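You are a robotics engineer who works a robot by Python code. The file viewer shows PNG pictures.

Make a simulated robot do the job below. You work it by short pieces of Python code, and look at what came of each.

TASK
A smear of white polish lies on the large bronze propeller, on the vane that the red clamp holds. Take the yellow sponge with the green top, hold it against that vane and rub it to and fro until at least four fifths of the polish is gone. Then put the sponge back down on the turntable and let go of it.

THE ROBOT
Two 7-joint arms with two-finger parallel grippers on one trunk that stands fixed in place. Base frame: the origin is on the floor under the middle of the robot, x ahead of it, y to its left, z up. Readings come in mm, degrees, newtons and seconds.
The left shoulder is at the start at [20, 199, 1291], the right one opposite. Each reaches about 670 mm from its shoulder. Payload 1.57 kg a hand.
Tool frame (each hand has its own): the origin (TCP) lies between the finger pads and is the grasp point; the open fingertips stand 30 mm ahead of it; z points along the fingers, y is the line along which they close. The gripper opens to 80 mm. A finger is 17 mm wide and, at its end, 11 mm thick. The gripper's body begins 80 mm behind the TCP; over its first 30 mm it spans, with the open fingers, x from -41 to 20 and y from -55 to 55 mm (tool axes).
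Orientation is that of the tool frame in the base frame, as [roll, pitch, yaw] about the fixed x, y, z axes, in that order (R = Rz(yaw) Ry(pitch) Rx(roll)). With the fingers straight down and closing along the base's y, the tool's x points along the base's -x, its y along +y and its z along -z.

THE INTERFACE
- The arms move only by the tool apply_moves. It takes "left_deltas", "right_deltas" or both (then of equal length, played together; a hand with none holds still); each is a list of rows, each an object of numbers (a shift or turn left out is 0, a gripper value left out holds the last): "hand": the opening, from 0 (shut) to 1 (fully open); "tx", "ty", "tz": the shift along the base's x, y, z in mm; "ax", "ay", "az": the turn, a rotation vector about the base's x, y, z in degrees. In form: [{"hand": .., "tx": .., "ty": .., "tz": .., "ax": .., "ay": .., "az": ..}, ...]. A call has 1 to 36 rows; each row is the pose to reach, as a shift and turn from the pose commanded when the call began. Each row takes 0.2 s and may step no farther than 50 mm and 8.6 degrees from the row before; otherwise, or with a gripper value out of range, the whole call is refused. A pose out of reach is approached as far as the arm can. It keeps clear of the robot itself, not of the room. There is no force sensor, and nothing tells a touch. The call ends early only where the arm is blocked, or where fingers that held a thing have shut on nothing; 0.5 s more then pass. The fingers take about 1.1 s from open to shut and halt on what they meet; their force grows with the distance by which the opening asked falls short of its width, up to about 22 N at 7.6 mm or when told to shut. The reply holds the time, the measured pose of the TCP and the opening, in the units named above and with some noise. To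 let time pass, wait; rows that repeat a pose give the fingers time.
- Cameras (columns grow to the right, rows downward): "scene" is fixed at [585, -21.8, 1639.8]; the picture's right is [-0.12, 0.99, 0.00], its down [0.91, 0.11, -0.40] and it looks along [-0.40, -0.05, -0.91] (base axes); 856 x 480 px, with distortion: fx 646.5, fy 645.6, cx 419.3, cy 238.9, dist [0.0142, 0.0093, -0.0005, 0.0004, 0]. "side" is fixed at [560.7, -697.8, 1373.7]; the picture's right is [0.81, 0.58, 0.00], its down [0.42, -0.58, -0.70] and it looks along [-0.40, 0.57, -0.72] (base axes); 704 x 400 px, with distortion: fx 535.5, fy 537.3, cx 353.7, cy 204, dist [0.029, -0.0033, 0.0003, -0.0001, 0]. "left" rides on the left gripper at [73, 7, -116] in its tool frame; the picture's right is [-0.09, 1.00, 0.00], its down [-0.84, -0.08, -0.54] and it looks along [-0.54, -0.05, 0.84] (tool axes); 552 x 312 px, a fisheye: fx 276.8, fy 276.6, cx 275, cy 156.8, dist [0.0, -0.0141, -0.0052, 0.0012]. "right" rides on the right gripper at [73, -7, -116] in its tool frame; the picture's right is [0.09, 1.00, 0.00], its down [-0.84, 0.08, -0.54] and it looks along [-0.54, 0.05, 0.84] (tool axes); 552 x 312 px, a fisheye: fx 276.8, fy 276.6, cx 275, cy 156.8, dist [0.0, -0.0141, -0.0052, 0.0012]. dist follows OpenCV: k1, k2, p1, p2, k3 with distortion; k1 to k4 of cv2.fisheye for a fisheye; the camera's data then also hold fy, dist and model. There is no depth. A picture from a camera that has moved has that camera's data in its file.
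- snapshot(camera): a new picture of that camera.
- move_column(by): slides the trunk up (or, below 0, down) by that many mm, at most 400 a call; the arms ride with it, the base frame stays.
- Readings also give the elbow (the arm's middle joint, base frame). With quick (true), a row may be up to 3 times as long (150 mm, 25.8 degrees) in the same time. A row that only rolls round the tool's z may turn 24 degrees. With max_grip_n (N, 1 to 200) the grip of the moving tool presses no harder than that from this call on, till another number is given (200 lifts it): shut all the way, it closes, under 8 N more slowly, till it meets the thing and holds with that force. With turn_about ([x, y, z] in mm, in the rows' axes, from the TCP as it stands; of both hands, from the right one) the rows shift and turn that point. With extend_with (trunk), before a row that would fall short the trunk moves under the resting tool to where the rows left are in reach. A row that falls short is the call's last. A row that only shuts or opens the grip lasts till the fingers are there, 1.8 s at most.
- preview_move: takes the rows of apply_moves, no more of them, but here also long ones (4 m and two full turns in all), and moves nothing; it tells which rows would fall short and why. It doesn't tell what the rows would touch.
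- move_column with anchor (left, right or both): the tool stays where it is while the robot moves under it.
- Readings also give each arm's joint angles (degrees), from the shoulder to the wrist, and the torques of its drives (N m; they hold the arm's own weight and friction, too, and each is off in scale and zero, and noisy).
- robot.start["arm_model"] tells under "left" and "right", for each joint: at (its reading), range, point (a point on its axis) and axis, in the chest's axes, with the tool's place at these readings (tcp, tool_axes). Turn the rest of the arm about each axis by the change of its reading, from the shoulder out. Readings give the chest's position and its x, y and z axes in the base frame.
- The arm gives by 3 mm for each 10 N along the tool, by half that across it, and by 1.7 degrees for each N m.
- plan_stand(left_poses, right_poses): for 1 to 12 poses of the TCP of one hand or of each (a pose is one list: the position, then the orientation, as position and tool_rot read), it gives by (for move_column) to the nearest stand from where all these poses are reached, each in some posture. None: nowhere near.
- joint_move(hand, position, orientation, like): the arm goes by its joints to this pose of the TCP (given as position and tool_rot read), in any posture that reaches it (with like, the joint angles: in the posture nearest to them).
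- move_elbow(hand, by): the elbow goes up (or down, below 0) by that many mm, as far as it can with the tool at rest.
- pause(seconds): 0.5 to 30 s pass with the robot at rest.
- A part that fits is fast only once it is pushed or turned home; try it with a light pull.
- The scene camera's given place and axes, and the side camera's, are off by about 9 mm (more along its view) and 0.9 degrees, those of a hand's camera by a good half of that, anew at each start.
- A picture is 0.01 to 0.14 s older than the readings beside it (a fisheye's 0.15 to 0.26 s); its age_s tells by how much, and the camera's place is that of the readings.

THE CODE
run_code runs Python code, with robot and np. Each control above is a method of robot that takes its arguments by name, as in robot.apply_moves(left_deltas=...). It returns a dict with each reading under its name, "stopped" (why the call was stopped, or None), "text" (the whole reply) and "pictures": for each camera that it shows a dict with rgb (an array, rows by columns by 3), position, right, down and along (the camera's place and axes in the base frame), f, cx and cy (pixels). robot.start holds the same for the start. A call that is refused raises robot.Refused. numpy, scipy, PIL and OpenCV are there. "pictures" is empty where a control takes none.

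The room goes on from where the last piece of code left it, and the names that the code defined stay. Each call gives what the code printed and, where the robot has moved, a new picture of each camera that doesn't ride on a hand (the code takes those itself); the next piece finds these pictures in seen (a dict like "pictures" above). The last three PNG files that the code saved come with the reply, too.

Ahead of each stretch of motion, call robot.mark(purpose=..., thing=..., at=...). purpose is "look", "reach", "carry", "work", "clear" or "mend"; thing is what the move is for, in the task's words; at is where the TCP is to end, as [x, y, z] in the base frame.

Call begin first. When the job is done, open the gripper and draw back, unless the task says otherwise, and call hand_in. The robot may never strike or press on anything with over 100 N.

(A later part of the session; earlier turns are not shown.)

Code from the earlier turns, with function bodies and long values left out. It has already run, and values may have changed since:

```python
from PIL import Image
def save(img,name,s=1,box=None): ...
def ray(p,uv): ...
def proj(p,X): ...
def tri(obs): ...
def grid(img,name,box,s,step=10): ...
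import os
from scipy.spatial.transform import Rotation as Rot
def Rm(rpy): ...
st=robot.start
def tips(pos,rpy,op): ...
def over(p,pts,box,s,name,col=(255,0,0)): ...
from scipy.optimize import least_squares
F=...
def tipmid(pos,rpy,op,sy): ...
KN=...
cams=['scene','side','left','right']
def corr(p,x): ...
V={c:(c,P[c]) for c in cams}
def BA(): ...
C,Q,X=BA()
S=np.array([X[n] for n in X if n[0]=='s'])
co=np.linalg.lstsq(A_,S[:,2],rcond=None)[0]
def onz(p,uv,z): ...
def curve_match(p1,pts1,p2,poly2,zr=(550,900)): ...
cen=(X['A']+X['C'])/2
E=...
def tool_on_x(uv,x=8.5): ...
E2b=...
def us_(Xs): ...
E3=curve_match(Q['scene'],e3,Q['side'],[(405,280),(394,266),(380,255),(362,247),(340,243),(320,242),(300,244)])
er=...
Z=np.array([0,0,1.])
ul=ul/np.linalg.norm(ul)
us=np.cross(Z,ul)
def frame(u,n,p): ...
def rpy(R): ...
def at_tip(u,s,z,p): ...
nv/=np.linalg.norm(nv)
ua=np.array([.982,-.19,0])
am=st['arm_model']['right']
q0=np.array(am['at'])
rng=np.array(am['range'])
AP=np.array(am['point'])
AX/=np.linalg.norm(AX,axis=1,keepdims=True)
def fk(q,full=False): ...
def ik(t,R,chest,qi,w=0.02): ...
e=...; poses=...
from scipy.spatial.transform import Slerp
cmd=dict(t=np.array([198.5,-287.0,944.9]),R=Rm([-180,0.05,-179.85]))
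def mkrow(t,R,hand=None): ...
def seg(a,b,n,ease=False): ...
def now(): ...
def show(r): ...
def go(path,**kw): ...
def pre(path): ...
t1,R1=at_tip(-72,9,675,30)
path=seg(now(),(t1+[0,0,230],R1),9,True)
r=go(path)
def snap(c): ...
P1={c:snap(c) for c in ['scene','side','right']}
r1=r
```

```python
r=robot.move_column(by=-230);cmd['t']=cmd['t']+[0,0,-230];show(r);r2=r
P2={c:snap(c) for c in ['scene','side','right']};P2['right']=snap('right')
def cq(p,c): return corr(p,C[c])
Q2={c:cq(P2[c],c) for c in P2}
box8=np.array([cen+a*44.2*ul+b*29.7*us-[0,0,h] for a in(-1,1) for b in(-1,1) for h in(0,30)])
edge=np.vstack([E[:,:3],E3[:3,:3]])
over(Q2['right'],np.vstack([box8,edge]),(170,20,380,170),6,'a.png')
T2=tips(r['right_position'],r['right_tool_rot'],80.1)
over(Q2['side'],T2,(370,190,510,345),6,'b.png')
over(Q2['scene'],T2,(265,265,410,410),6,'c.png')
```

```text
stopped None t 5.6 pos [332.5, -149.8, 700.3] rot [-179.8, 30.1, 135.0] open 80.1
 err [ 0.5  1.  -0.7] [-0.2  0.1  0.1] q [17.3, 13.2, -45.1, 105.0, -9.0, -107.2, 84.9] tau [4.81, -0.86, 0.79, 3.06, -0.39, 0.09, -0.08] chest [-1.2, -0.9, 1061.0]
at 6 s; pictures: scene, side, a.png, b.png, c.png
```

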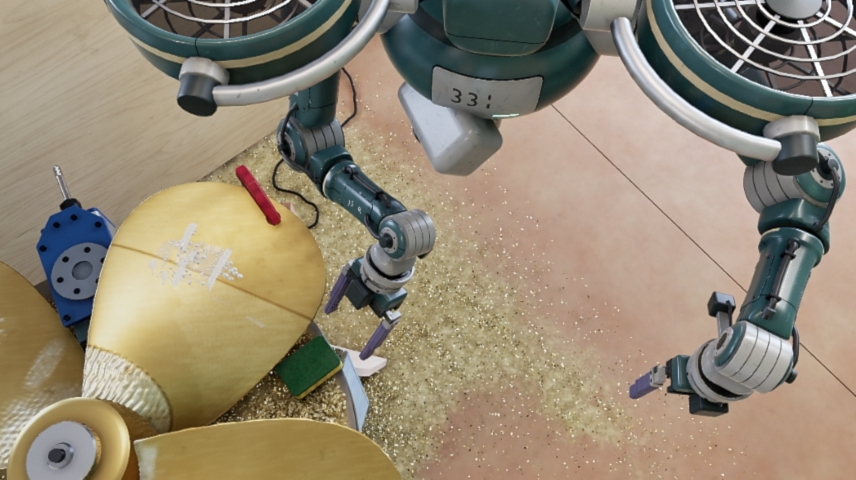

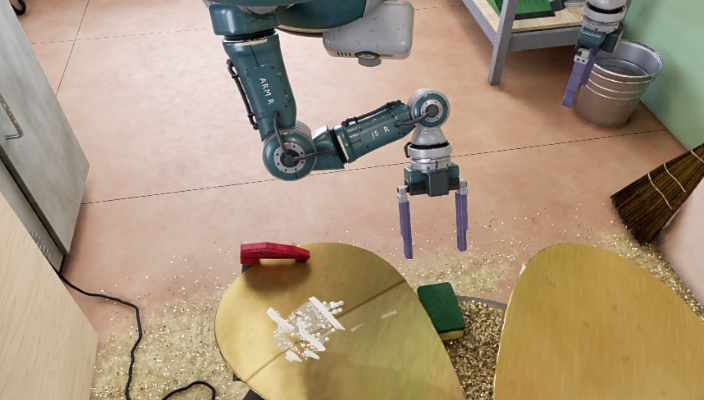

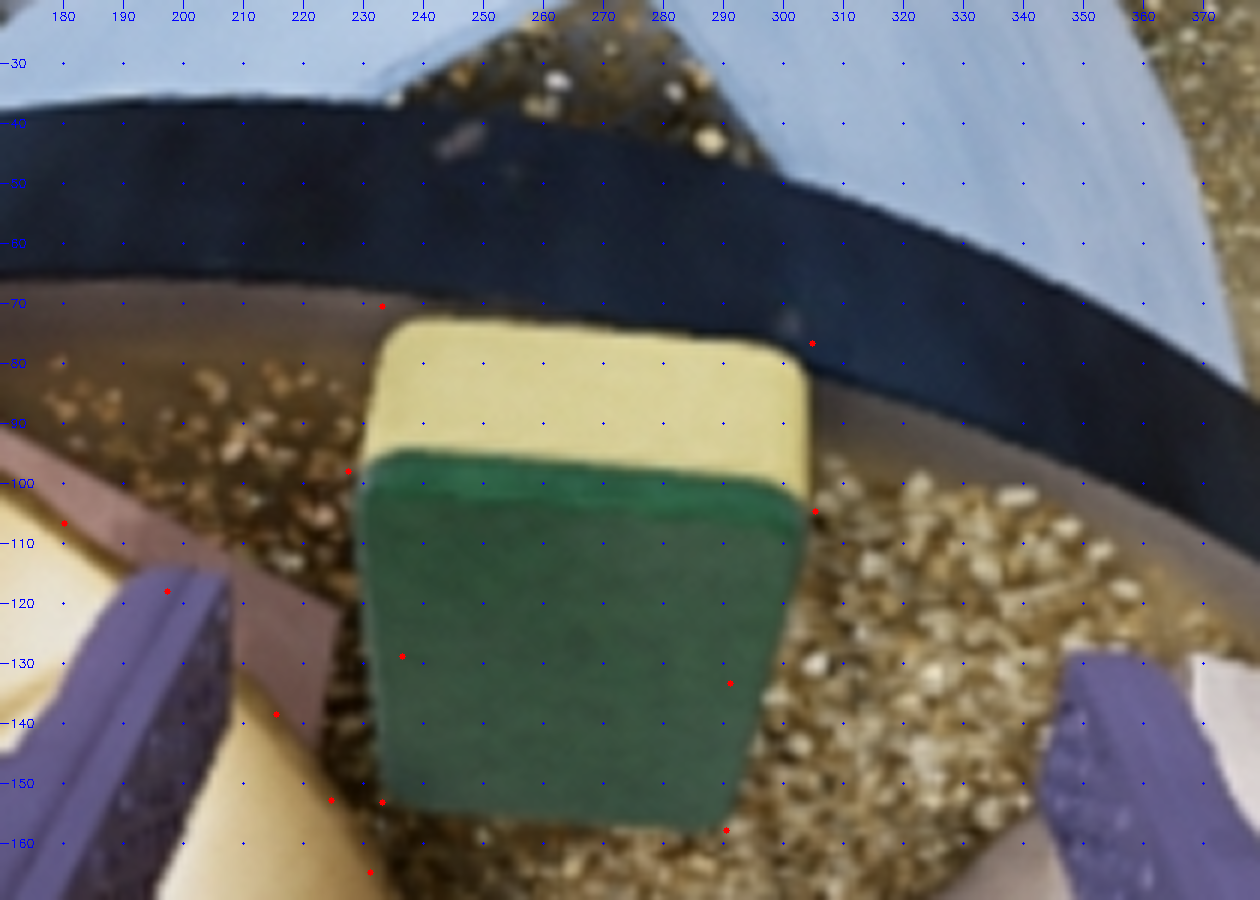

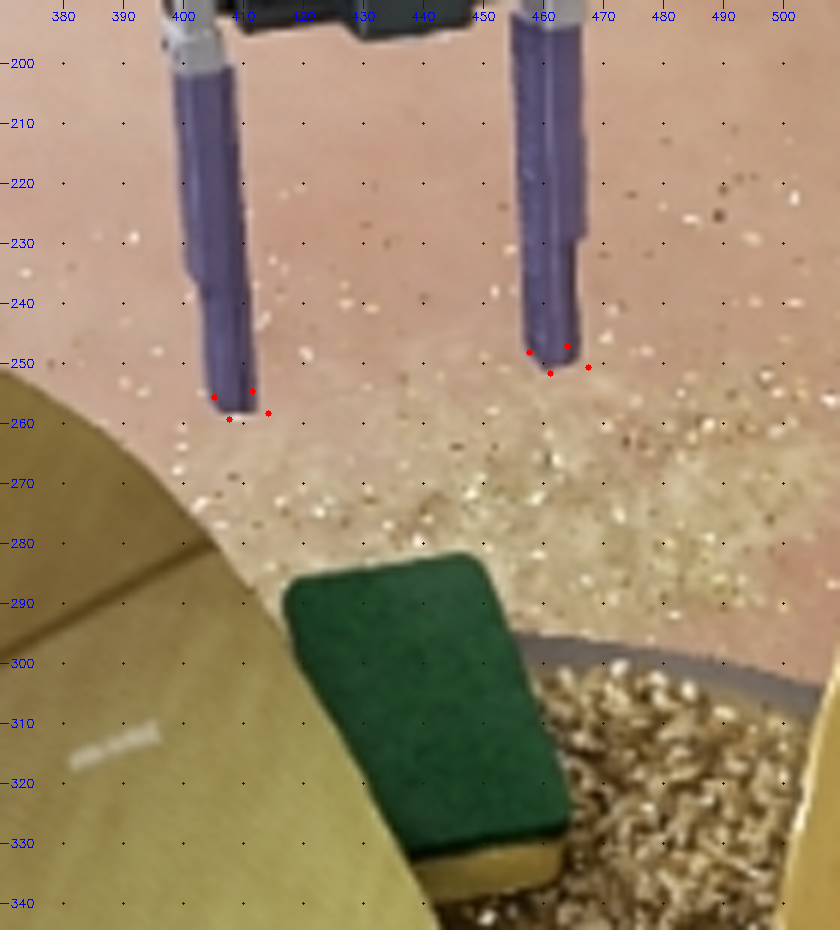

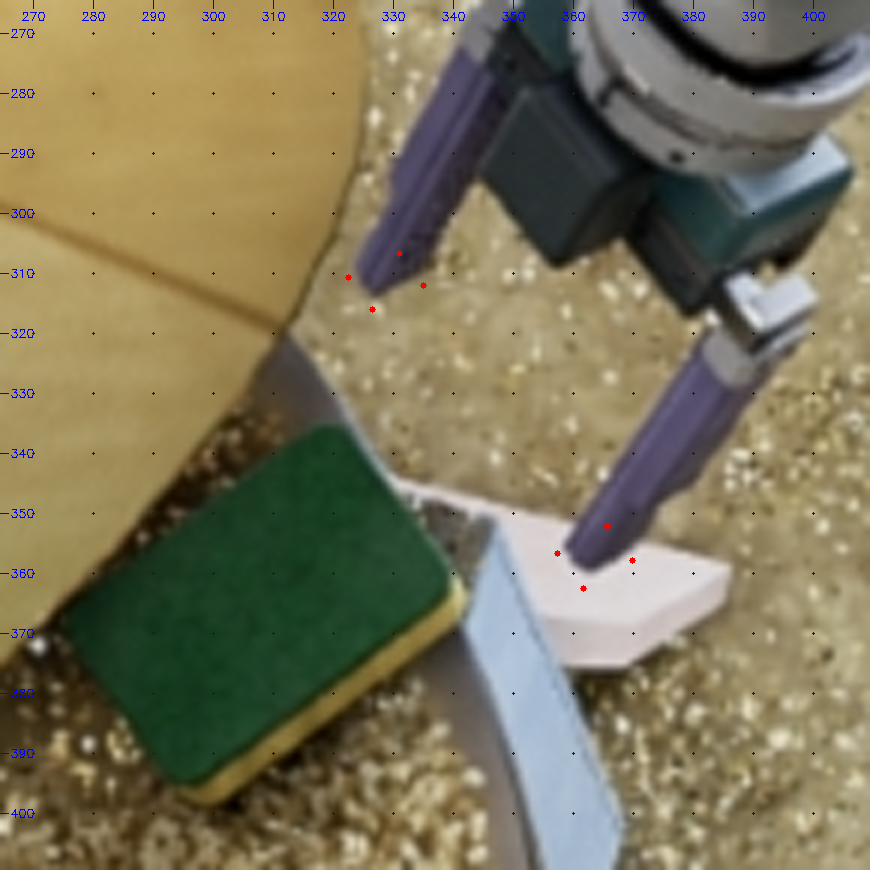

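```python
Q1={c:cq(P1[c],c) for c in P1}
over(Q1['right'],np.array(list(X.values())),(80,0,240,110),8,'a.png')
over(Q2['right'],np.array(list(X.values())),(0,60,240,260),5,'b.png')
T1=tips(r1['right_position'],r1['right_tool_rot'],80.1)
over(Q1['side'],T1,(400,80,500,170),7,'c1.png');over(Q1['scene'],T1,(285,235,385,325),7,'c2.png')
Image.fromarray(np.hstack([np.array(Image.open(f)) for f in('c1.png','c2.png')])).save('c.png');os.remove('c1.png');os.remove('c2.png')
```

```text
at 6 s; pictures: a.png, b.png, c.png
```

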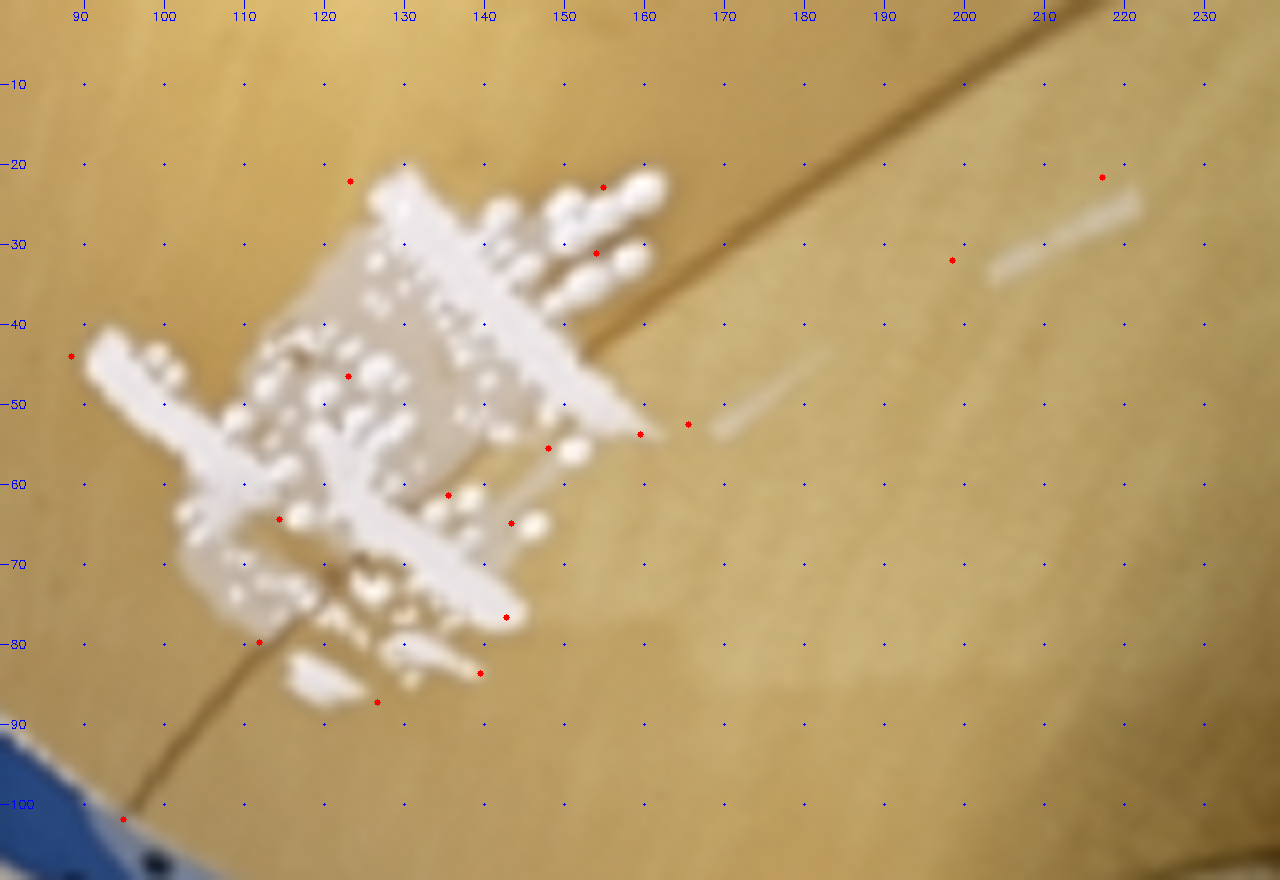

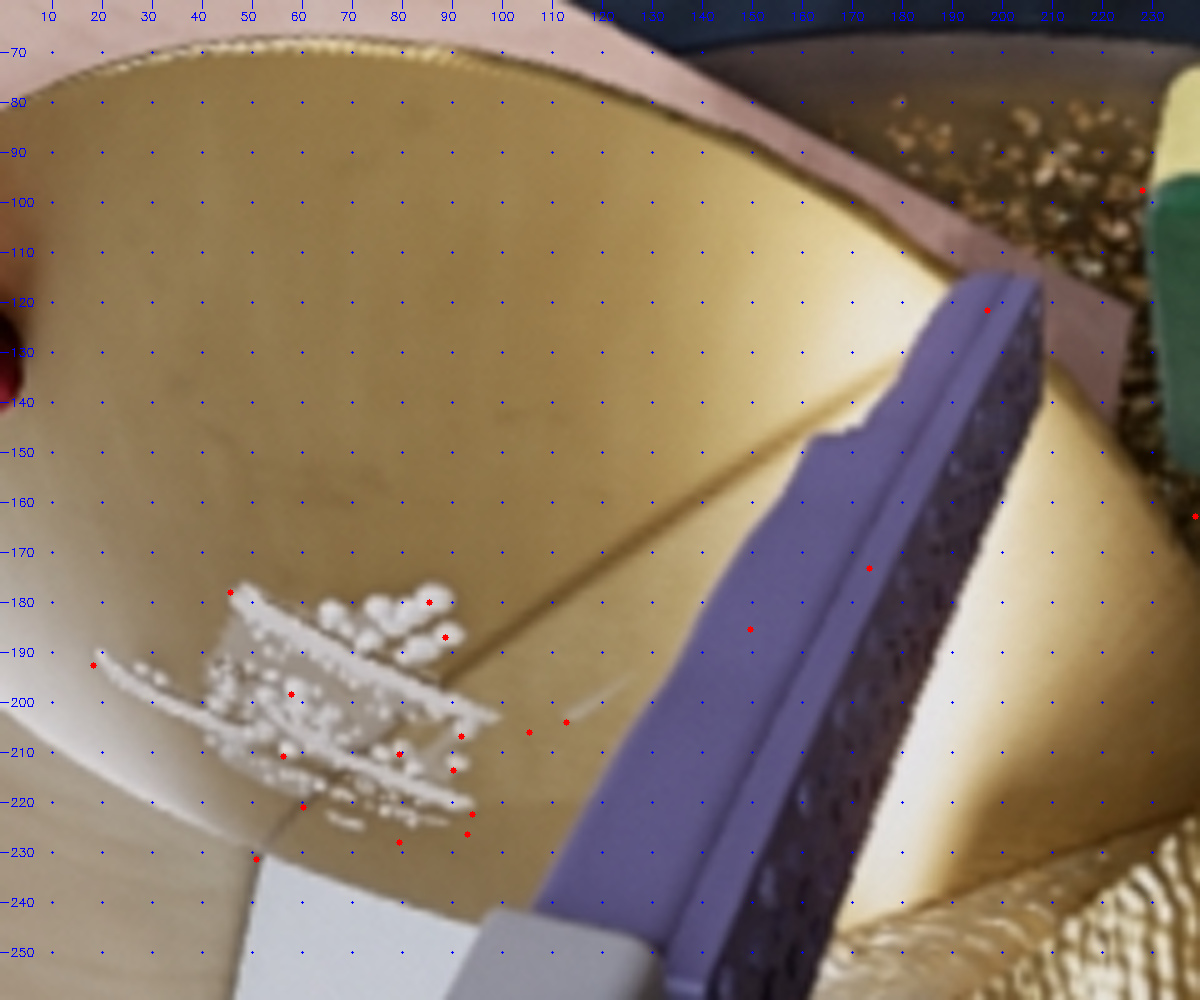

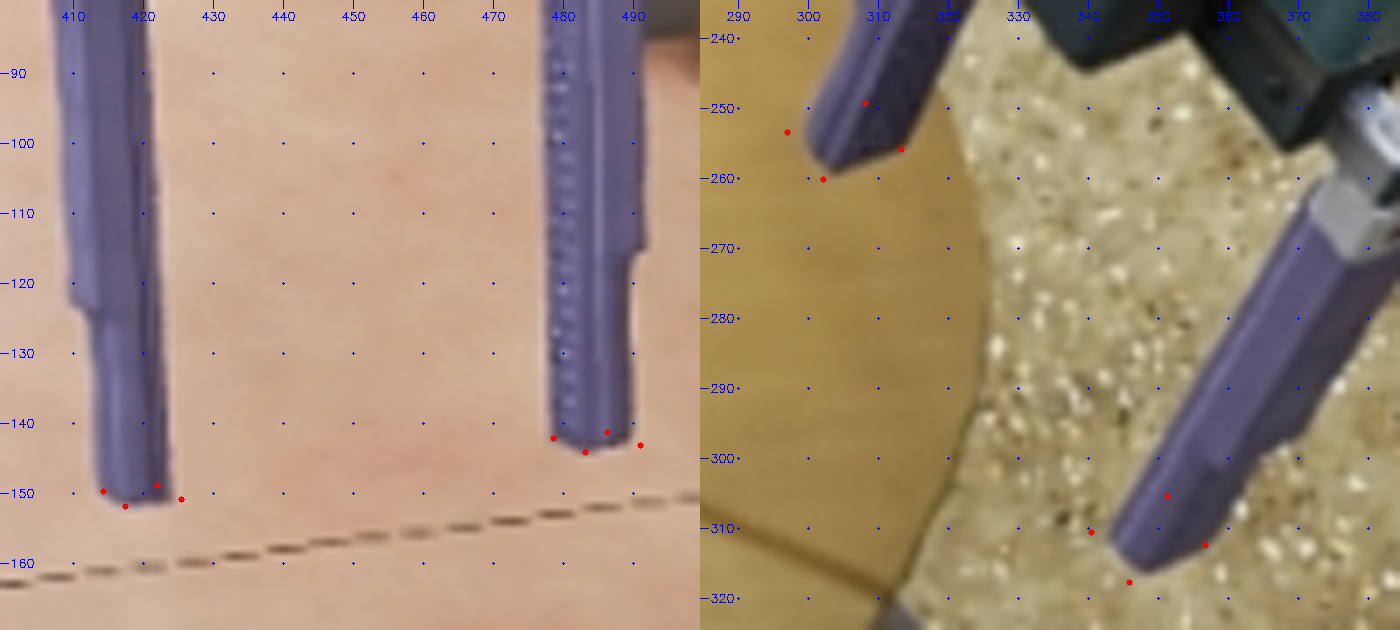

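```python
V['r1']=('right',P1['right']);V['r2']=('right',P2['right'])
for n,uv in dict(s1=(159.8,23),s2=(158.3,31.8),s4=(127.5,21.5),s5=(91.5,42.5),s9=(126.5,45.7),s10=(117,64),s11=(138.3,61.5),s12=(151.2,55.7),s13=(146.3,65),s14=(113.5,79.3),k1=(168.8,53.8),k2=(203,34),k3=(222,24.5),ll=(96,101)).items(): F[n]['r1']=uv
for n,uv in dict(s1=(86.5,179),s2=(89.8,186.4),s12=(92,206),s13=(90.7,212.2),ll=(52,230.3),A=(228.3,101.3),B=(304.5,107.3),C=(291,158.5)).items(): F[n]['r2']=uv
F['D']=dict(scene=(273,367.5),r2=(232.7,153.7),left=(46.5,90))
for rr_,QQ,offs in [(r1,Q1,dict(scene=(1.0,0),side=(-.8,.3))),(r2,Q2,dict(scene=(-.1,-1.8),side=(-1.2,-.7)))]:
    for c,o in offs.items():
        for sy in(-1,1):
            x=tipmid(rr_['right_position'],rr_['right_tool_rot'],80.1,sy);KN.append((c,x,proj(QQ[c],x)+o))
def BA2():
    names=list(F);hv=[v for v in V if V[v][0]=='right']
    X0=np.array([tri([(V[c][1],uv) for c,uv in F[n].items()])[0] for n in names]);m=24+6*len(hv)
    def getQ(x):
        C={c:x[6*i:6*i+6] for i,c in enumerate(cams)}
        Q0={v:corr(p,C[c]) for v,(c,p) in V.items()};Q=dict(Q0)
        for i,v in enumerate(hv): Q[v]=corr(Q[v],x[24+6*i:30+6*i])
        return C,Q,Q0
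    def res(x):
        C,Q,Q0=getQ(x);X=dict(zip(names,x[m:].reshape(-1,3)));r=list(x[24:m]/np.tile([1,1,1,.2,.2,.2],len(hv)))
        for c in cams:
            k=1 if c in('scene','side') else .55
            r+=list(C[c]/(k*np.array([5,5,8,.55,.55,.55])))
        for v in V:
            ns=[n for n in names if v in F[n]]
            r+=list(((proj(Q[v],np.array([X[n] for n in ns]))-np.array([F[n][v] for n in ns]))/.6).ravel())
        for c,Xi,uv in KN: r+=list((proj(Q0[c],Xi)-uv)/(0.8 if V[c][0] in('scene','side') else 1.2))
        return np.array(r)
    s=least_squares(res,np.r_[np.zeros(m),X0.ravel()],loss='soft_l1')
    C,Q,_=getQ(s.x);X=dict(zip(names,s.x[m:].reshape(-1,3)))
    print(np.round(s.x[:m].reshape(-1,6),2).tolist())
    for n in names: print(n,X[n],[round(float(np.linalg.norm(proj(Q[c],X[n])-uv)),1) for c,uv in F[n].items()])
    print([round(float(np.linalg.norm(proj(Q[c],Xi)-uv)),1) for c,Xi,uv in KN])
    return C,Q,X
C,Q,X=BA2()
print(us_(np.array([X[k] for k in 'ABCD'])))
ee=[(326,270),(324,290),(318,308)]+e
print(us_(curve_match(Q['scene'],ee,Q['r2'],[(80,67),(100,71),(130,80),(150,87),(170,99),(190,114),(208,131),(222,145),(232,162),(240,177)],(600,700))))
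print(us_(curve_match(Q['scene'],ee,Q['side'],[(362,247),(380,255),(394,266),(405,280),(420,301),(430,318),(438,333),(449,359)])))
print(us_(curve_match(Q['scene'],e,Q['left'],[(42,38),(44.5,58.5),(44.5,80),(43.3,100),(42,124)])))
x,er=tri([(Q['r2'],(226,121)),(Q['left'],(50.5,75))]);print('block corner',us_(x),er)
print('block',us_(onz(Q['r2'],[(170,91),(200,107),(226,121),(222,143)],598)))
for h in (28,30,32,34): print(h,proj(Q['r2'],np.array([X['A'],X['B']])-[0,0,h]))
```

```text
[[-3.29, -1.87, 1.25, -0.81, 0.26, -0.1], [-2.45, -6.79, -1.39, -0.38, 0.09, 0.61], [-2.66, -0.98, -5.72, -0.04, -0.22, -0.66], [-2.34, -2.73, 2.49, 0.1, -0.13, -0.37], [-0.48, -0.03, -0.13, -0.06, -0.12, 0.16], [-1.83, -0.52, 0.12, 0.52, 0.01, -0.83], [1.04, -0.15, -0.44, -0.04, -0.0, -0.01]]
A [ 337.5 -209.2  630.2] [0.1, 0.1, 0.5, 1.3, 0.3]
B [ 379.2 -167.4  629.7] [0.6, 0.5, 0.1, 2.0, 0.3]
C [ 441.7 -229.5  629.8] [0.3, 0.5, 0.0, 0.5, 0.5]
s1 [ 276.7 -337.8  690. ] [0.4, 0.1, 0.2, 0.6, 0.2]
s2 [ 283.6 -349.9  692.5] [0.3, 0.2, 0.2, 0.3, 0.1]
s3 [ 311.8 -375.6  699.5] [0.6, 0.4, 0.5]
s4 [ 237.4 -361.1  698.5] [0.1, 0.4, 0.5, 0.2]
s5 [ 207.1 -420.5  715.5] [0.3, 0.4, 0.0, 0.3]
s6 [ 300.6 -457.5  723.6] [0.5, 0.3, 0.2]
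s7 [ 315.4 -439.6  717.7] [0.4, 0.3, 0.2]
s8 [ 312.6 -424.2  714.3] [0.2, 0.4, 0.3]
s9 [ 257.8 -395.4  706.7] [0.4, 0.3, 0.1, 0.3]
s10 [ 261.7 -431.2  716.2] [0.4, 0.1, 0.1, 0.2]
s11 [ 288.1 -407.9  708.9] [0.3, 0.2, 0.2, 0.2]
s12 [ 298.6 -388.   703.1] [0.1, 0.2, 0.1, 0.3]
s13 [ 301.8 -406.1  707.8] [0.1, 0.2, 0.1, 0.2]
s14 [ 271.7 -459.9  723.5] [0.5, 0.3, 0.4, 0.8]
k1 [ 318.5 -370.6  696.1] [0.1, 0.2, 0.2, 0.2]
k2 [ 337.  -317.2  678.1] [0.4, 0.0, 0.2, 0.4]
k3 [ 347.3 -290.3  668.1] [0.4, 0.3, 0.5, 0.3, 0.7]
lr [ 323.3 -222.1  652.8] [0.6, 0.2, 0.3, 0.2]
ll [ 265.5 -525.   737.3] [0.5, 0.3, 0.2, 0.8, 0.9]
clamp [ 184.1 -296.5  700.6] [0.3, 0.1, 0.3]
D [ 400.  -273.   629.1] [0.6, 0.3, 0.7]
[0.8, 0.7, 0.5, 0.1, 0.5, 0.2, 3.2, 0.8, 0.2, 0.6, 0.4, 0.4, 0.2, 0.1, 1.0, 1.0, 0.2, 0.2]
[[ 337.5 -209.2  630.2  -41.7  -28.2]
 [ 379.2 -167.4  629.7  -42.    30.8]
 [ 441.7 -229.5  629.8   46.1   31.5]
 [ 400.  -273.   629.1   47.7  -28.8]]
[[ 253.8 -198.6  669.     0.1 -108.1  -80.2]
 [ 286.1 -196.6  666.     0.2  -86.8  -55.8]
 [ 317.2 -200.2  669.5    0.1  -62.3  -36.3]]
[[ 247.5 -201.9  650.5    0.1 -110.2  -87. ]
 [ 279.3 -200.6  643.5    0.1  -88.8  -63.5]
 [ 307.7 -206.5  635.     0.1  -64.6  -47.4]]
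Traceback (most recent call last):
  File "code15", line 39, in <module>
    print(us_(curve_match(Q['scene'],e,Q['left'],[(42,38),(44.5,58.5),(44.5,80),(43.3,100),(42,124)])))
              ~~~~~~~~~~~^^^^^^^^^^^^^^^^^^^^^^^^^^^^^^^^^^^^^^^^^^^^^^^^^^^^^^^^^^^^^^^^^^^^^^^^^^^^
  File "code7", line 8, in curve_match
    for uv in pts1:
              ^^^^
TypeError: 'numpy.float64' object is not iterable
at 6 s; pictures: none, as the robot has not moved
```

```python
cen=np.mean([X[k] for k in 'ABCD'],0);print(cen)
d=X['C']+X['D']-X['A']-X['B'];d[2]=0;ul=d/np.linalg.norm(d);us=np.cross(Z,ul);print(ul.tolist())
eS=[(312,319.5),(306,328),(300,336),(290,347.5),(280,358),(270,368.3),(260,378)]
ee=[(326,270),(324,290),(321.5,299),(318,308)]+eS
print(us_(curve_match(Q['scene'],ee,Q['r2'],[(80,67),(100,71),(130,80),(150,87),(170,99),(190,114),(208,131),(222,145),(232,162),(240,177)],(600,700))))
print(us_(curve_match(Q['scene'],ee,Q['side'],[(362,247),(380,255),(394,266),(405,280),(420,301),(430,318),(438,333),(449,359)])))
print(us_(curve_match(Q['scene'],eS,Q['left'],[(42,38),(44.5,58.5),(44.5,80),(43.3,100),(42,124)])))
x,er=tri([(Q['r2'],(226,121)),(Q['left'],(50.5,75))]);print('block corner',us_(x),er)
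print('block',us_(onz(Q['r2'],[(170,91),(200,107),(226,121),(222,143)],598)))
for h in (28,30,32,34): print(h,proj(Q['r2'],np.array([X['A'],X['B']])-[0,0,h]))
print(us_(np.array([X[k] for k in 'ABCD'])))
```

```text
[ 389.6 -219.8  629.7]
[0.7046798723530838, -0.7095253889047534, 0.0]
[[ 242.1 -211.8  663.     0.2 -109.6  -99. ]
 [ 273.7 -210.4  656.     0.2  -88.3  -75.6]
 [ 288.5 -212.   654.5    0.2  -76.7  -66.2]
 [ 303.6 -215.1  653.5    0.2  -64.   -57.7]
 [ 323.  -221.3  652.5    0.2  -45.9  -48.3]
 [ 337.2 -228.5  650.5    0.1  -30.8  -43.3]
 [ 350.3 -235.9  648.     0.2  -16.3  -39.2]
 [ 369.3 -248.7  644.     0.1    6.2  -34.8]
 [ 387.1 -261.1  643.     0.    27.6  -30.9]
 [ 404.5 -273.4  642.     0.    48.5  -27.2]
 [ 420.6 -286.   640.     0.    68.8  -24.7]]
[[ 242.3 -211.7  663.5    0.1 -109.5  -98.8]
 [ 274.9 -209.7  660.     0.1  -88.   -74.2]
 [ 289.7 -211.2  658.5    0.2  -76.4  -64.8]
 [ 304.  -214.8  655.     0.   -63.9  -57.2]
 [ 322.6 -221.6  651.     0.2  -46.   -48.8]
 [ 337.2 -228.5  650.5    0.2  -30.8  -43.3]
 [ 350.8 -235.5  650.     0.1  -16.2  -38.6]
 [ 370.8 -247.2  651.     0.1    6.1  -32.7]
 [ 388.8 -259.1  651.5    0.1   27.3  -28.3]
 [ 406.2 -271.   651.5    0.1   48.   -24.3]
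 [ 422.4 -283.1  651.     0.2   68.   -21.4]]
[[ 323.7 -220.8  655.     0.1  -45.8  -47.5]
 [ 337.9 -227.9  653.5    0.   -30.7  -42.4]
 [ 351.3 -235.1  652.     0.1  -16.2  -38. ]
 [ 370.2 -247.7  648.5    0.1    6.2  -33.4]
 [ 387.8 -260.3  646.5    0.    27.4  -29.8]
 [ 404.9 -272.8  644.5    0.1   48.4  -26.5]
 [ 421.  -285.3  642.5    0.1   68.6  -23.9]]
block corner [[ 370.  -255.3  613.9   11.3  -38.9]] [2.5 2.5]
block [[ 313.8 -275.8  598.   -13.7  -93.3]
 [ 349.2 -273.2  598.     9.4  -66.3]
 [ 382.5 -270.8  598.    31.2  -41. ]
 [ 410.5 -310.8  598.    79.3  -49.3]]
28 [[233.4  75. ]
 [304.4  80.8]]
30 [[233.7  73.3]
 [304.4  79.1]]
32 [[234.1  71.6]
 [304.4  77.4]]
34 [[234.4  70. ]
 [304.3  75.7]]
[[ 337.5 -209.2  630.2  -44.2  -29.5]
 [ 379.2 -167.4  629.7  -44.5   29.5]
 [ 441.7 -229.5  629.8   43.6   30.1]
 [ 400.  -273.   629.1   45.1  -30.1]]
at 6 s; pictures: none, as the robot has not moved
```

```python
keys=[(-71,7.5,665,32),(-64,6.5,647,35.5),(-54,6.3,629,38),(-43,7.3,620,38),(-34,9,617,38),(-30.5,14,617,37.5),(-28,21,617,35.5),(-25,29,617,32.5),(-22.5,35.5,617,30)]
path=[at_tip(*k) for k in keys]
pre(path+[at_tip(15,23,609,15)])
robot.mark(purpose='reach',thing='yellow sponge with the green top',at=[float(v) for v in path[-1][0]])
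r=go(path)
def snaps():
    p={c:snap(c) for c in ['scene','side','right']};p['right']=snap('right');return {c:cq(p[c],c) for c in p}
Q3=snaps()
grid(Q3['right']['rgb'],'a.png',(170,80,390,250),5)
grid(Q3['scene']['rgb'],'b.png',(260,305,400,430),7)
grid(Q3['side']['rgb'],'c.png',(400,255,530,360),7)
```

```text
every row is in reach
stopped None t 7.8 pos [390.0, -168.3, 640.8] rot [180.0, 29.8, 134.9] open 80.1
 err [ 1.6 -0.1 -2.2] [0.1 0.1 0.1] q [24.0, 10.0, -43.0, 77.1, -6.4, -85.7, 84.5] tau [6.29, -0.54, 1.07, 3.53, -0.39, 0.08, -0.13] chest [-1.2, -1.0, 1061.0]
at 10 s; pictures: scene, side, a.png, b.png, c.png
```

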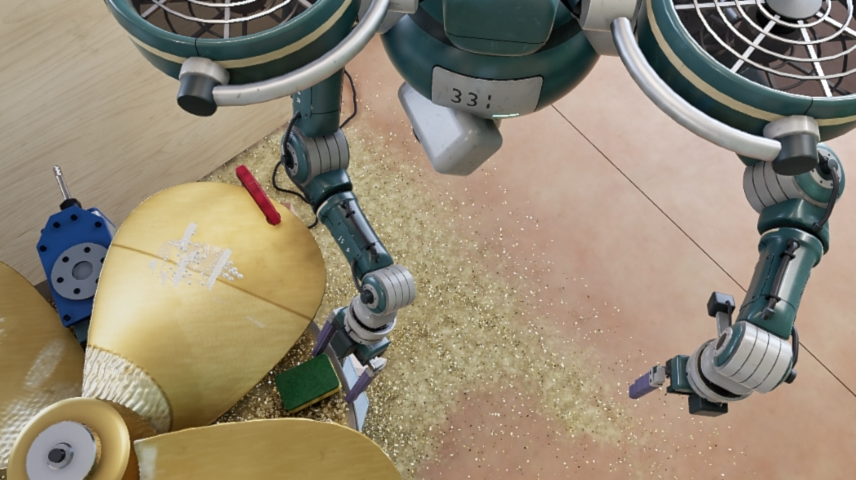

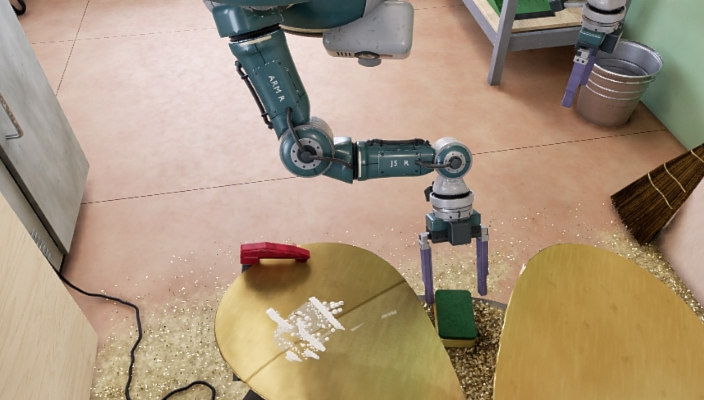

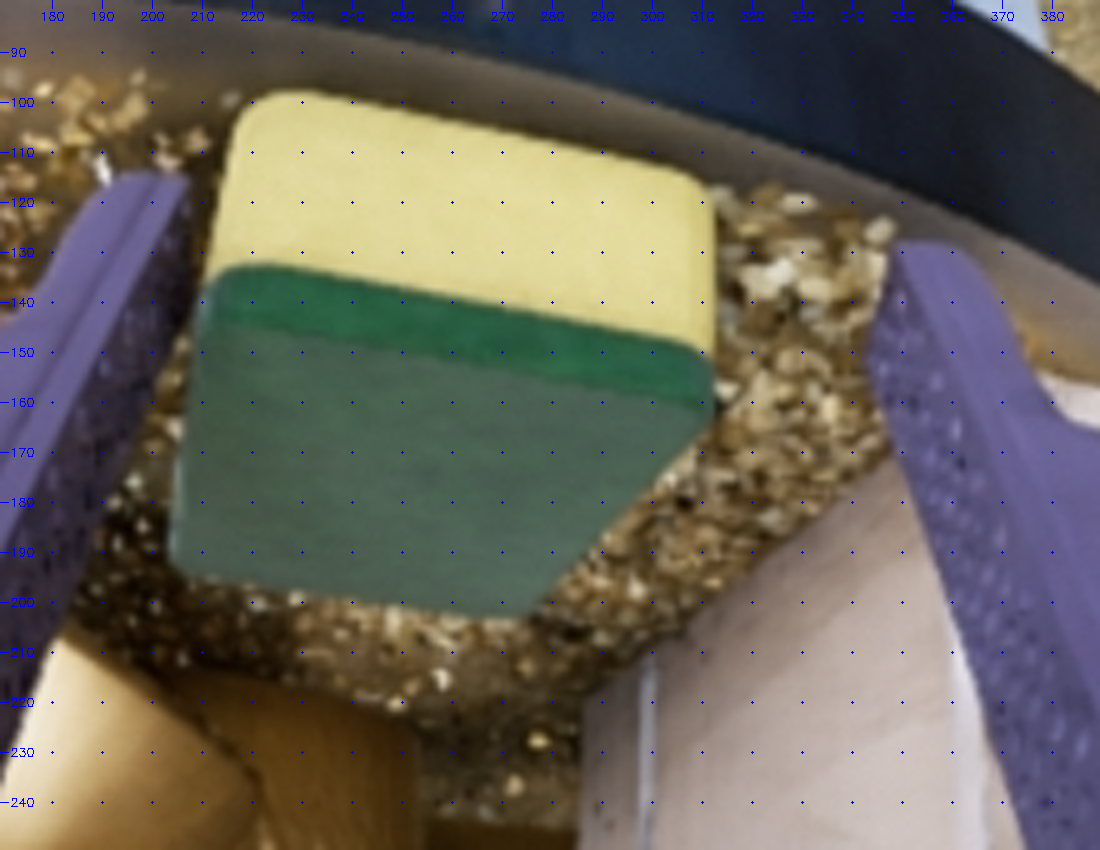

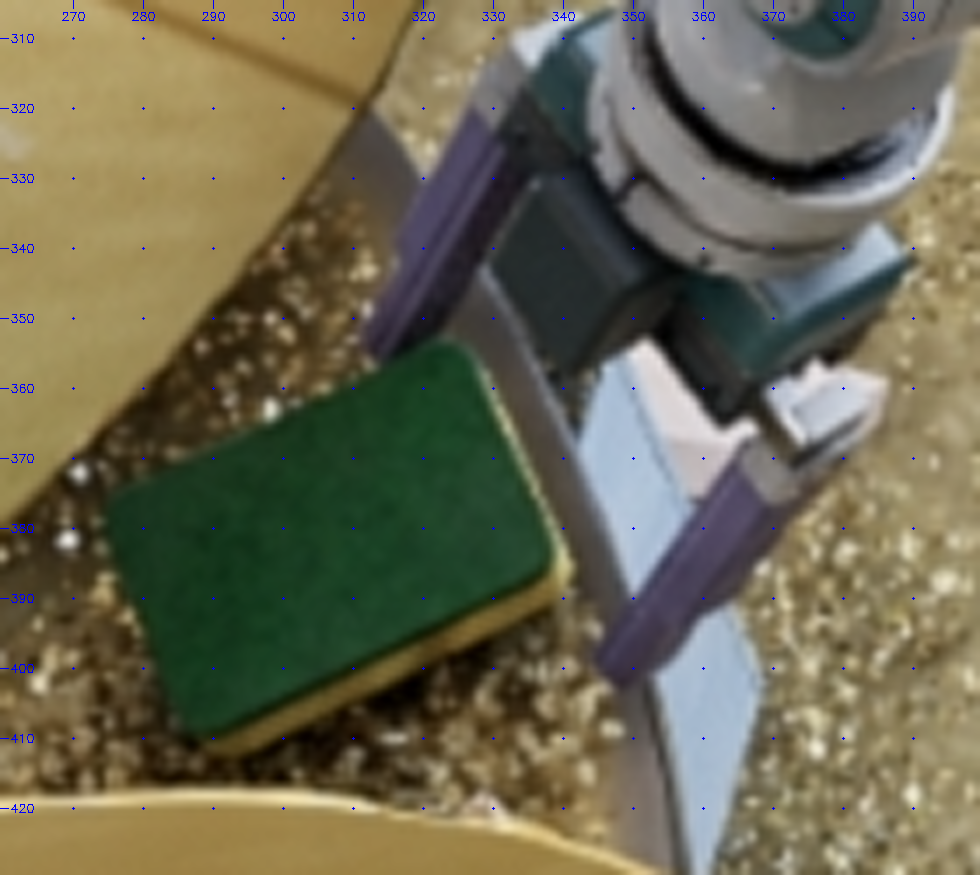

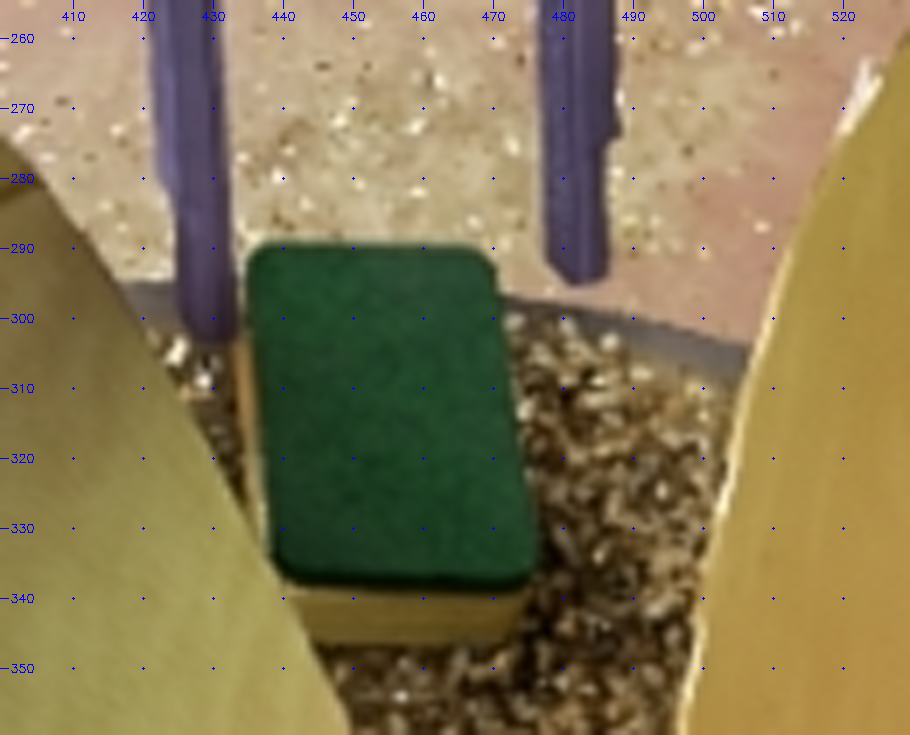

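```python
ob=dict(A=((324.7,351.5),(434.5,289),(207.5,141.5)),B=((340.5,386.5),(470,290),(313.5,161.5)),C=((287.5,411.5),(477,337.8),(274.5,204)),D=((273,376),(438.5,336.3),(203,194.5)))
X3={}
for k,o in ob.items():
    X3[k],er=tri([(Q3['scene'],o[0]),(Q3['side'],o[1]),(Q3['right'],o[2])]);print(k,us_(X3[k]),er)
cen3=np.mean(list(X3.values()),0);d=X3['C']+X3['D']-X3['A']-X3['B'];d[2]=0;ul3=d/np.linalg.norm(d);us3=np.cross(Z,ul3)
print(us_(cen3),np.degrees(np.arctan2(ul3[1],ul3[0])))
edge=np.array([[304,-214.8,654],[323,-221.3,652],[337.3,-228.3,651],[350.8,-235.5,650],[370.4,-247.6,649],[388,-260,647],[405,-272.5,645]])
def us3_(Xs): Xs=np.atleast_2d(Xs); return np.c_[Xs[:,:3],(Xs[:,:3]-cen3)@ul3,(Xs[:,:3]-cen3)@us3]
print(us3_(edge));print(us3_(E2b[:,:3]+[2.5,-1,0]));print(us3_(tips(r['right_position'],r['right_tool_rot'],80)))
print(us3_(np.array([[382.5,-270.8,598],[370,-255.3,614]])))
```

```text
A [[ 366.2 -196.9  632.3  -32.8   -0.5]] [1.  0.6 1.4]
B [[ 416.4 -164.3  631.8  -20.5   58.1]] [2.3 0.3 2. ]
C [[ 464.4 -237.1  631.    65.    40.9]] [1.1 1.1 0.8]
D [[ 414.4 -269.8  632.4   52.9  -17.6]] [1.1 1.1 0.8]
[[ 415.3 -217.   631.9   16.2   20.2]] -56.52069470714112
[[ 304.  -214.8  654.   -63.3  -91.6]
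 [ 323.  -221.3  652.   -47.4  -79.4]
 [ 337.3 -228.3  651.   -33.6  -71.3]
 [ 350.8 -235.5  650.   -20.2  -64. ]
 [ 370.4 -247.6  649.     0.7  -54.4]
 [ 388.  -260.   647.    20.8  -46.5]
 [ 405.  -272.5  645.    40.6  -39.2]]
[[ 497.9 -271.1  750.5   90.7   39. ]
 [ 488.1 -218.9  752.5   41.7   59.7]
 [ 485.5 -177.3  764.     5.5   80.4]
 [ 481.9 -149.2  724.5  -19.8   92.9]
 [ 493.4 -112.   735.5  -44.5  123. ]
 [ 507.6  -83.1  731.   -60.8  150.8]]
[[ 377.4 -212.3  619.   -24.8  -29.1]
 [ 367.  -201.9  610.5  -39.3  -32. ]
 [ 369.6 -220.1  619.   -22.7  -39.8]
 [ 359.2 -209.6  610.5  -37.1  -42.8]
 [ 434.1 -155.9  619.   -40.7   49.4]
 [ 423.7 -145.4  610.5  -55.1   46.4]
 [ 441.9 -148.1  619.   -42.9   60.1]
 [ 431.4 -137.6  610.5  -57.3   57.2]]
[[ 382.5 -270.8  598.    26.8  -57.1]
 [ 370.  -255.3  614.     6.9  -58.9]]
at 10 s; pictures: none, as the robot has not moved
```

```python
cen3=cen3+[-.5,-.3,0]
def tip3(u,s,z,p,yaw=0):
    R=frame(Rot.from_euler('z',yaw,degrees=True).apply(ul3),Z,p);t=cen3+u*ul3+s*us3;t[2]=z;return t-30*R[:,2],R
path=[tip3(-38,3.5,617,28.5,7)+(0.88,),tip3(-30,0.5,616,25,2)+(0.88,),tip3(-19,0,615,21)+(0.88,),tip3(-8,0,613.5,17.5)+(0.88,),tip3(-1,0,612.5,15.5)+(0.88,),tip3(1.5,0,612,15)+(0.88,),tip3(1.5,0,612,15)+(0,)]
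pre(path)
robot.mark(purpose='reach',thing='yellow sponge with the green top',at=[float(v) for v in path[-1][0]])
r=go(path);rg=r
Q4=snaps()
grid(Q4['right']['rgb'],'a.png',(170,20,390,210),5)
grid(Q4['scene']['rgb'],'b.png',(260,305,400,430),7)
grid(Q4['side']['rgb'],'c.png',(400,255,530,360),7)
```

```text
every row is in reach
stopped None t 17.5 pos [410.5, -212.4, 642.8] rot [-180.0, 15.1, 123.3] open 20.0
 err [-0.9 -0.3  1.8] [-0.1 -0.1 -0.2] q [33.4, 10.4, -28.8, 61.5, 8.7, -84.6, 76.9] tau [7.12, -0.37, 0.66, 2.21, -0.11, 0.05, -0.14] chest [-1.0, -1.0, 1061.0]
at 19 s; pictures: scene, side, a.png, b.png, c.png
```

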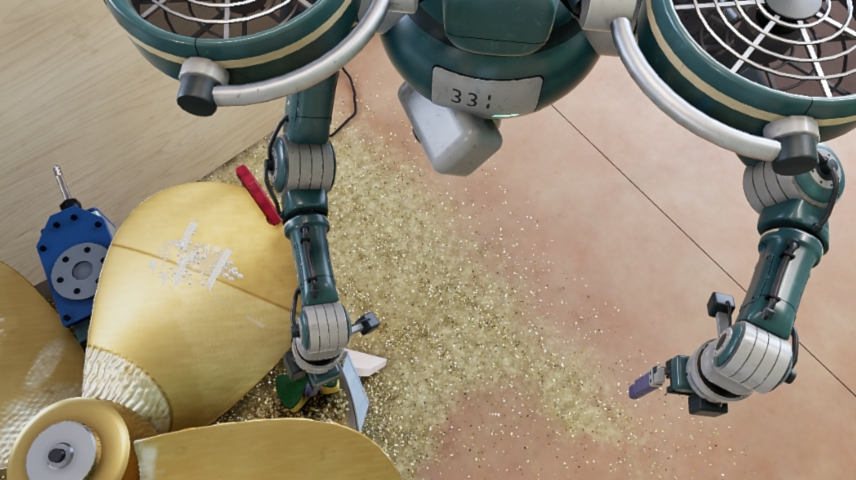

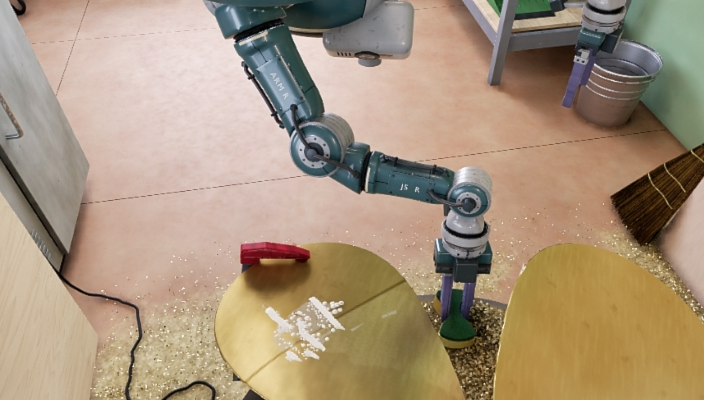

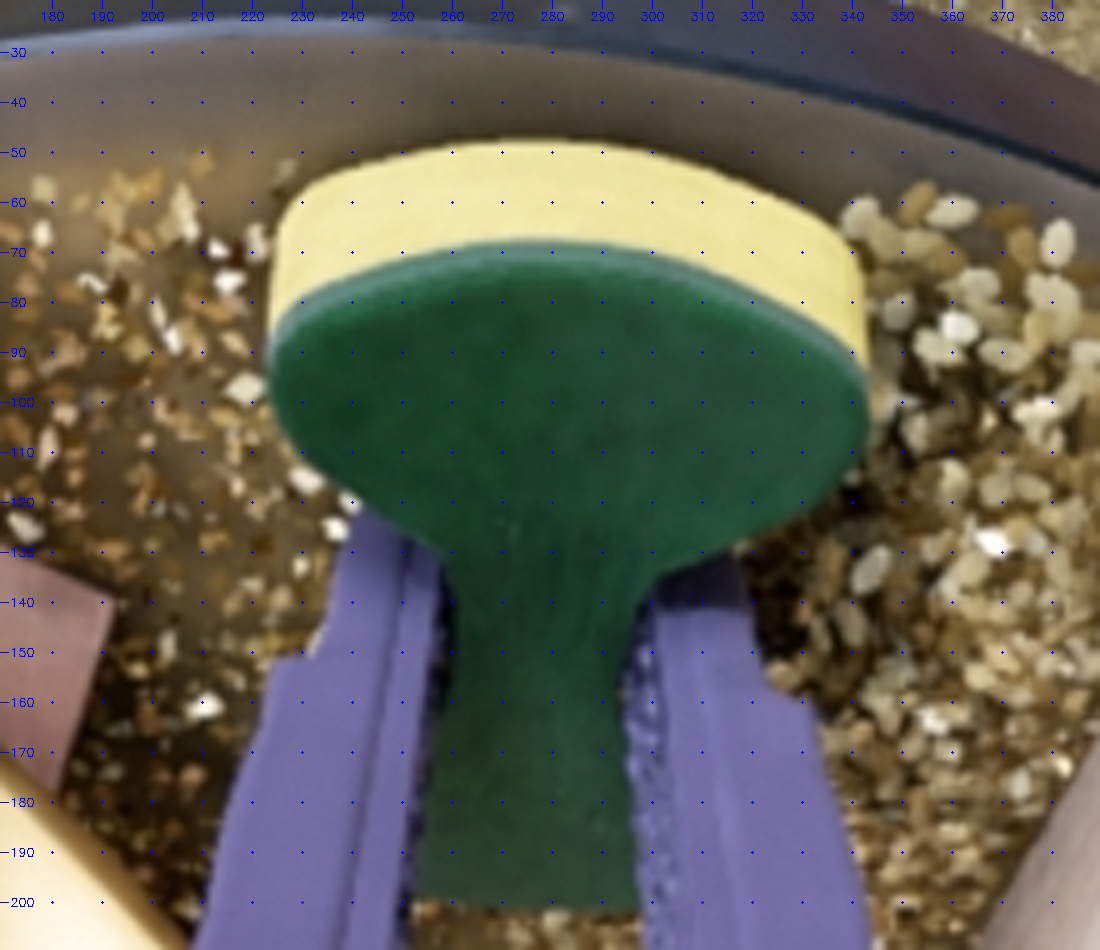

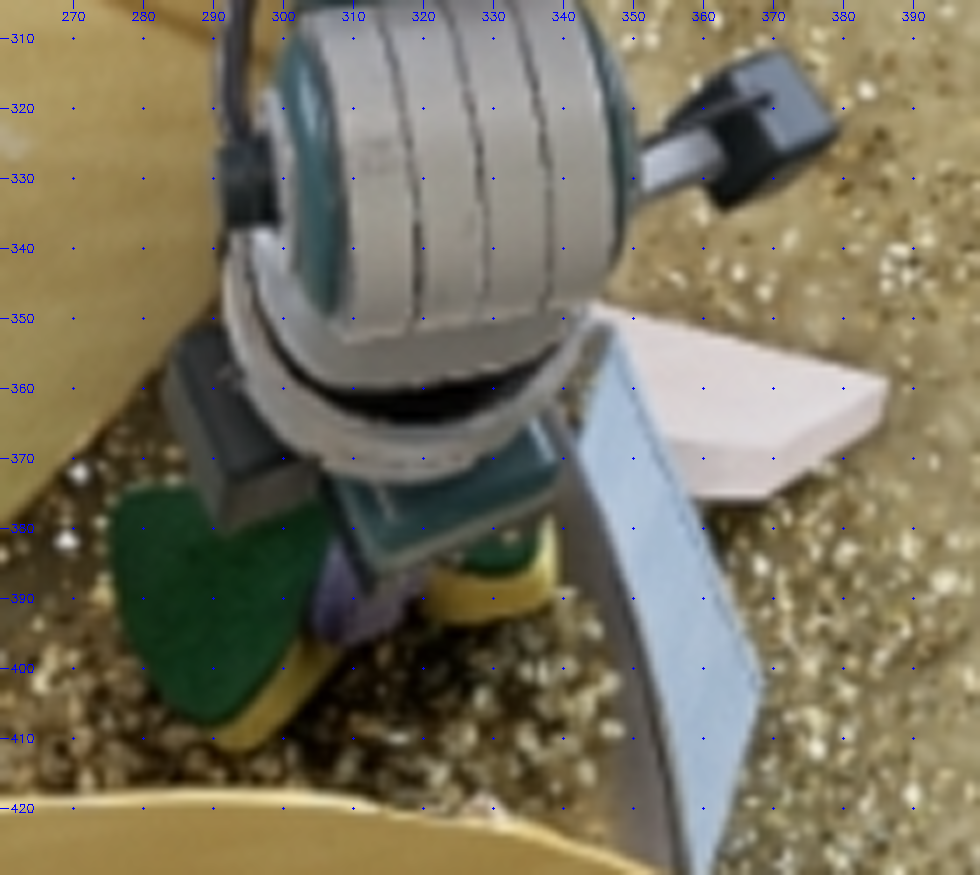

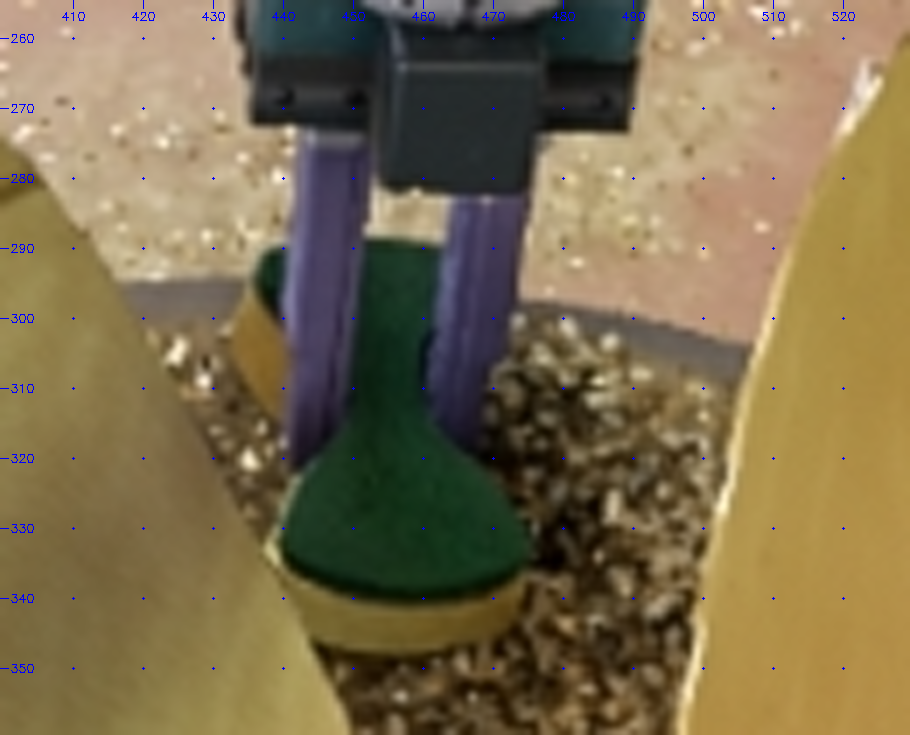

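```python
Rg=Rm(rg['right_tool_rot']);tg=np.array(rg['right_position'])
bot=Rg.T@(np.r_[cen3[:2],598.3]-tg);print('bottom in tool',bot)
c0=np.array([272,-403.]);ua=np.array([.982,-.19,0]);ua/=np.linalg.norm(ua);ub=np.cross(Z,ua)
pts=np.array([X[n] for n in X if n[0] in 'sk' or n in('ll',)])
# outer edge points
eo=curve_match(Q['scene'],[(130,213),(150,196),(175,185),(205,182),(235,185)],Q['side'],[(245,382),(228,360),(217,338),(215,320),(219,298),(231,280),(245,268),(260,259)],(650,800));print(eo)
def ab(p): p=np.atleast_2d(p);return (p[:,:2]-c0)@ua[:2],(p[:,:2]-c0)@ub[:2]
def basis(a,b): a=np.atleast_1d(a)/100.;b=np.atleast_1d(b)/100.;return np.c_[np.ones_like(a),a,b,a*b,b*b,a*a]
a_,b_=ab(pts);cf=np.linalg.lstsq(basis(a_,b_),pts[:,2],rcond=None)[0];print(cf);print(np.c_[a_,b_,pts[:,2]-basis(a_,b_)@cf])
print('edge resid',np.c_[np.array(ab(eo)).T,eo[:,2]-basis(*ab(eo))@cf]);print('clamp',ab(X['clamp']),ab(np.array([[137,-341,0],[107,-366,0]])))
def surf(a,b):
    f=lambda a,b: np.r_[c0+a*ua[:2]+b*ub[:2],(basis(a,b)@cf)[0]]
    p=f(a,b);da=f(a+20,b)-f(a-20,b);db=f(a,b+20)-f(a,b-20);n=np.cross(da,db);return p,n/np.linalg.norm(n),da
def wp(a,b,h):
    p,n,da=surf(a,b);R=frame(da,n,15);return p+h*n-R@bot,R
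for a,b in [(10,60),(10,-60),(-20,-60),(-20,45)]: print(wp(a,b,0)[0],rpy(wp(a,b,0)[1]))
```

```text
bottom in tool [ 5.3  0.9 44.7]
[[ 212.9 -510.4  740.     0.1]
 [ 178.9 -490.7  735.5    0.1]
 [ 150.6 -462.2  725.5    0.1]
 [ 152.5 -405.2  752.     0.1]
 [ 136.2 -370.4  719.5    0.1]]
[708.3   1.9 -27.3  -4.9  -3.4   3.5]
[[  -7.7   64.9    0.7]
 [   1.3   54.4    0. ]
 [  33.8   34.4    0.5]
 [ -41.9   34.6   -0.5]
 [ -60.4  -29.5    0.2]
 [  38.4  -48.1    0.8]
 [  49.6  -27.7   -0.4]
 [  43.8  -13.1    0.8]
 [ -15.4    4.8   -0.2]
 [  -4.8  -29.7    0.2]
 [  16.7   -1.7   -0.3]
 [  23.3   19.7   -0.1]
 [  29.8    2.6   -0.7]
 [  10.5  -55.9    0.5]
 [  39.5   40.6   -1.1]
 [  47.5   96.6   -0.2]
 [  52.5  125.     0.3]
 [  16.8 -121.    -0.5]]
edge resid [[ -37.6 -116.7    6.8]
 [ -74.7 -103.8    5.7]
 [-107.9  -81.2   -0.5]
 [-116.9  -24.8   36. ]
 [-139.5    6.2    8.3]]
clamp (array([-106.5]), array([87.9])) (array([-144.3, -169. ]), array([35.2,  5. ]))
[ 289.5 -332.4  733.4] [-161.8   14.1  173.7]
[ 263.6 -453.   767.1] [-166.    17.7  172.6]
[ 234.9 -448.   766. ] [-166.9   16.6  172.4]
[ 257.5 -342.5  738.6] [-163.2   13.4  173.3]
at 19 s; pictures: none, as the robot has not moved
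```

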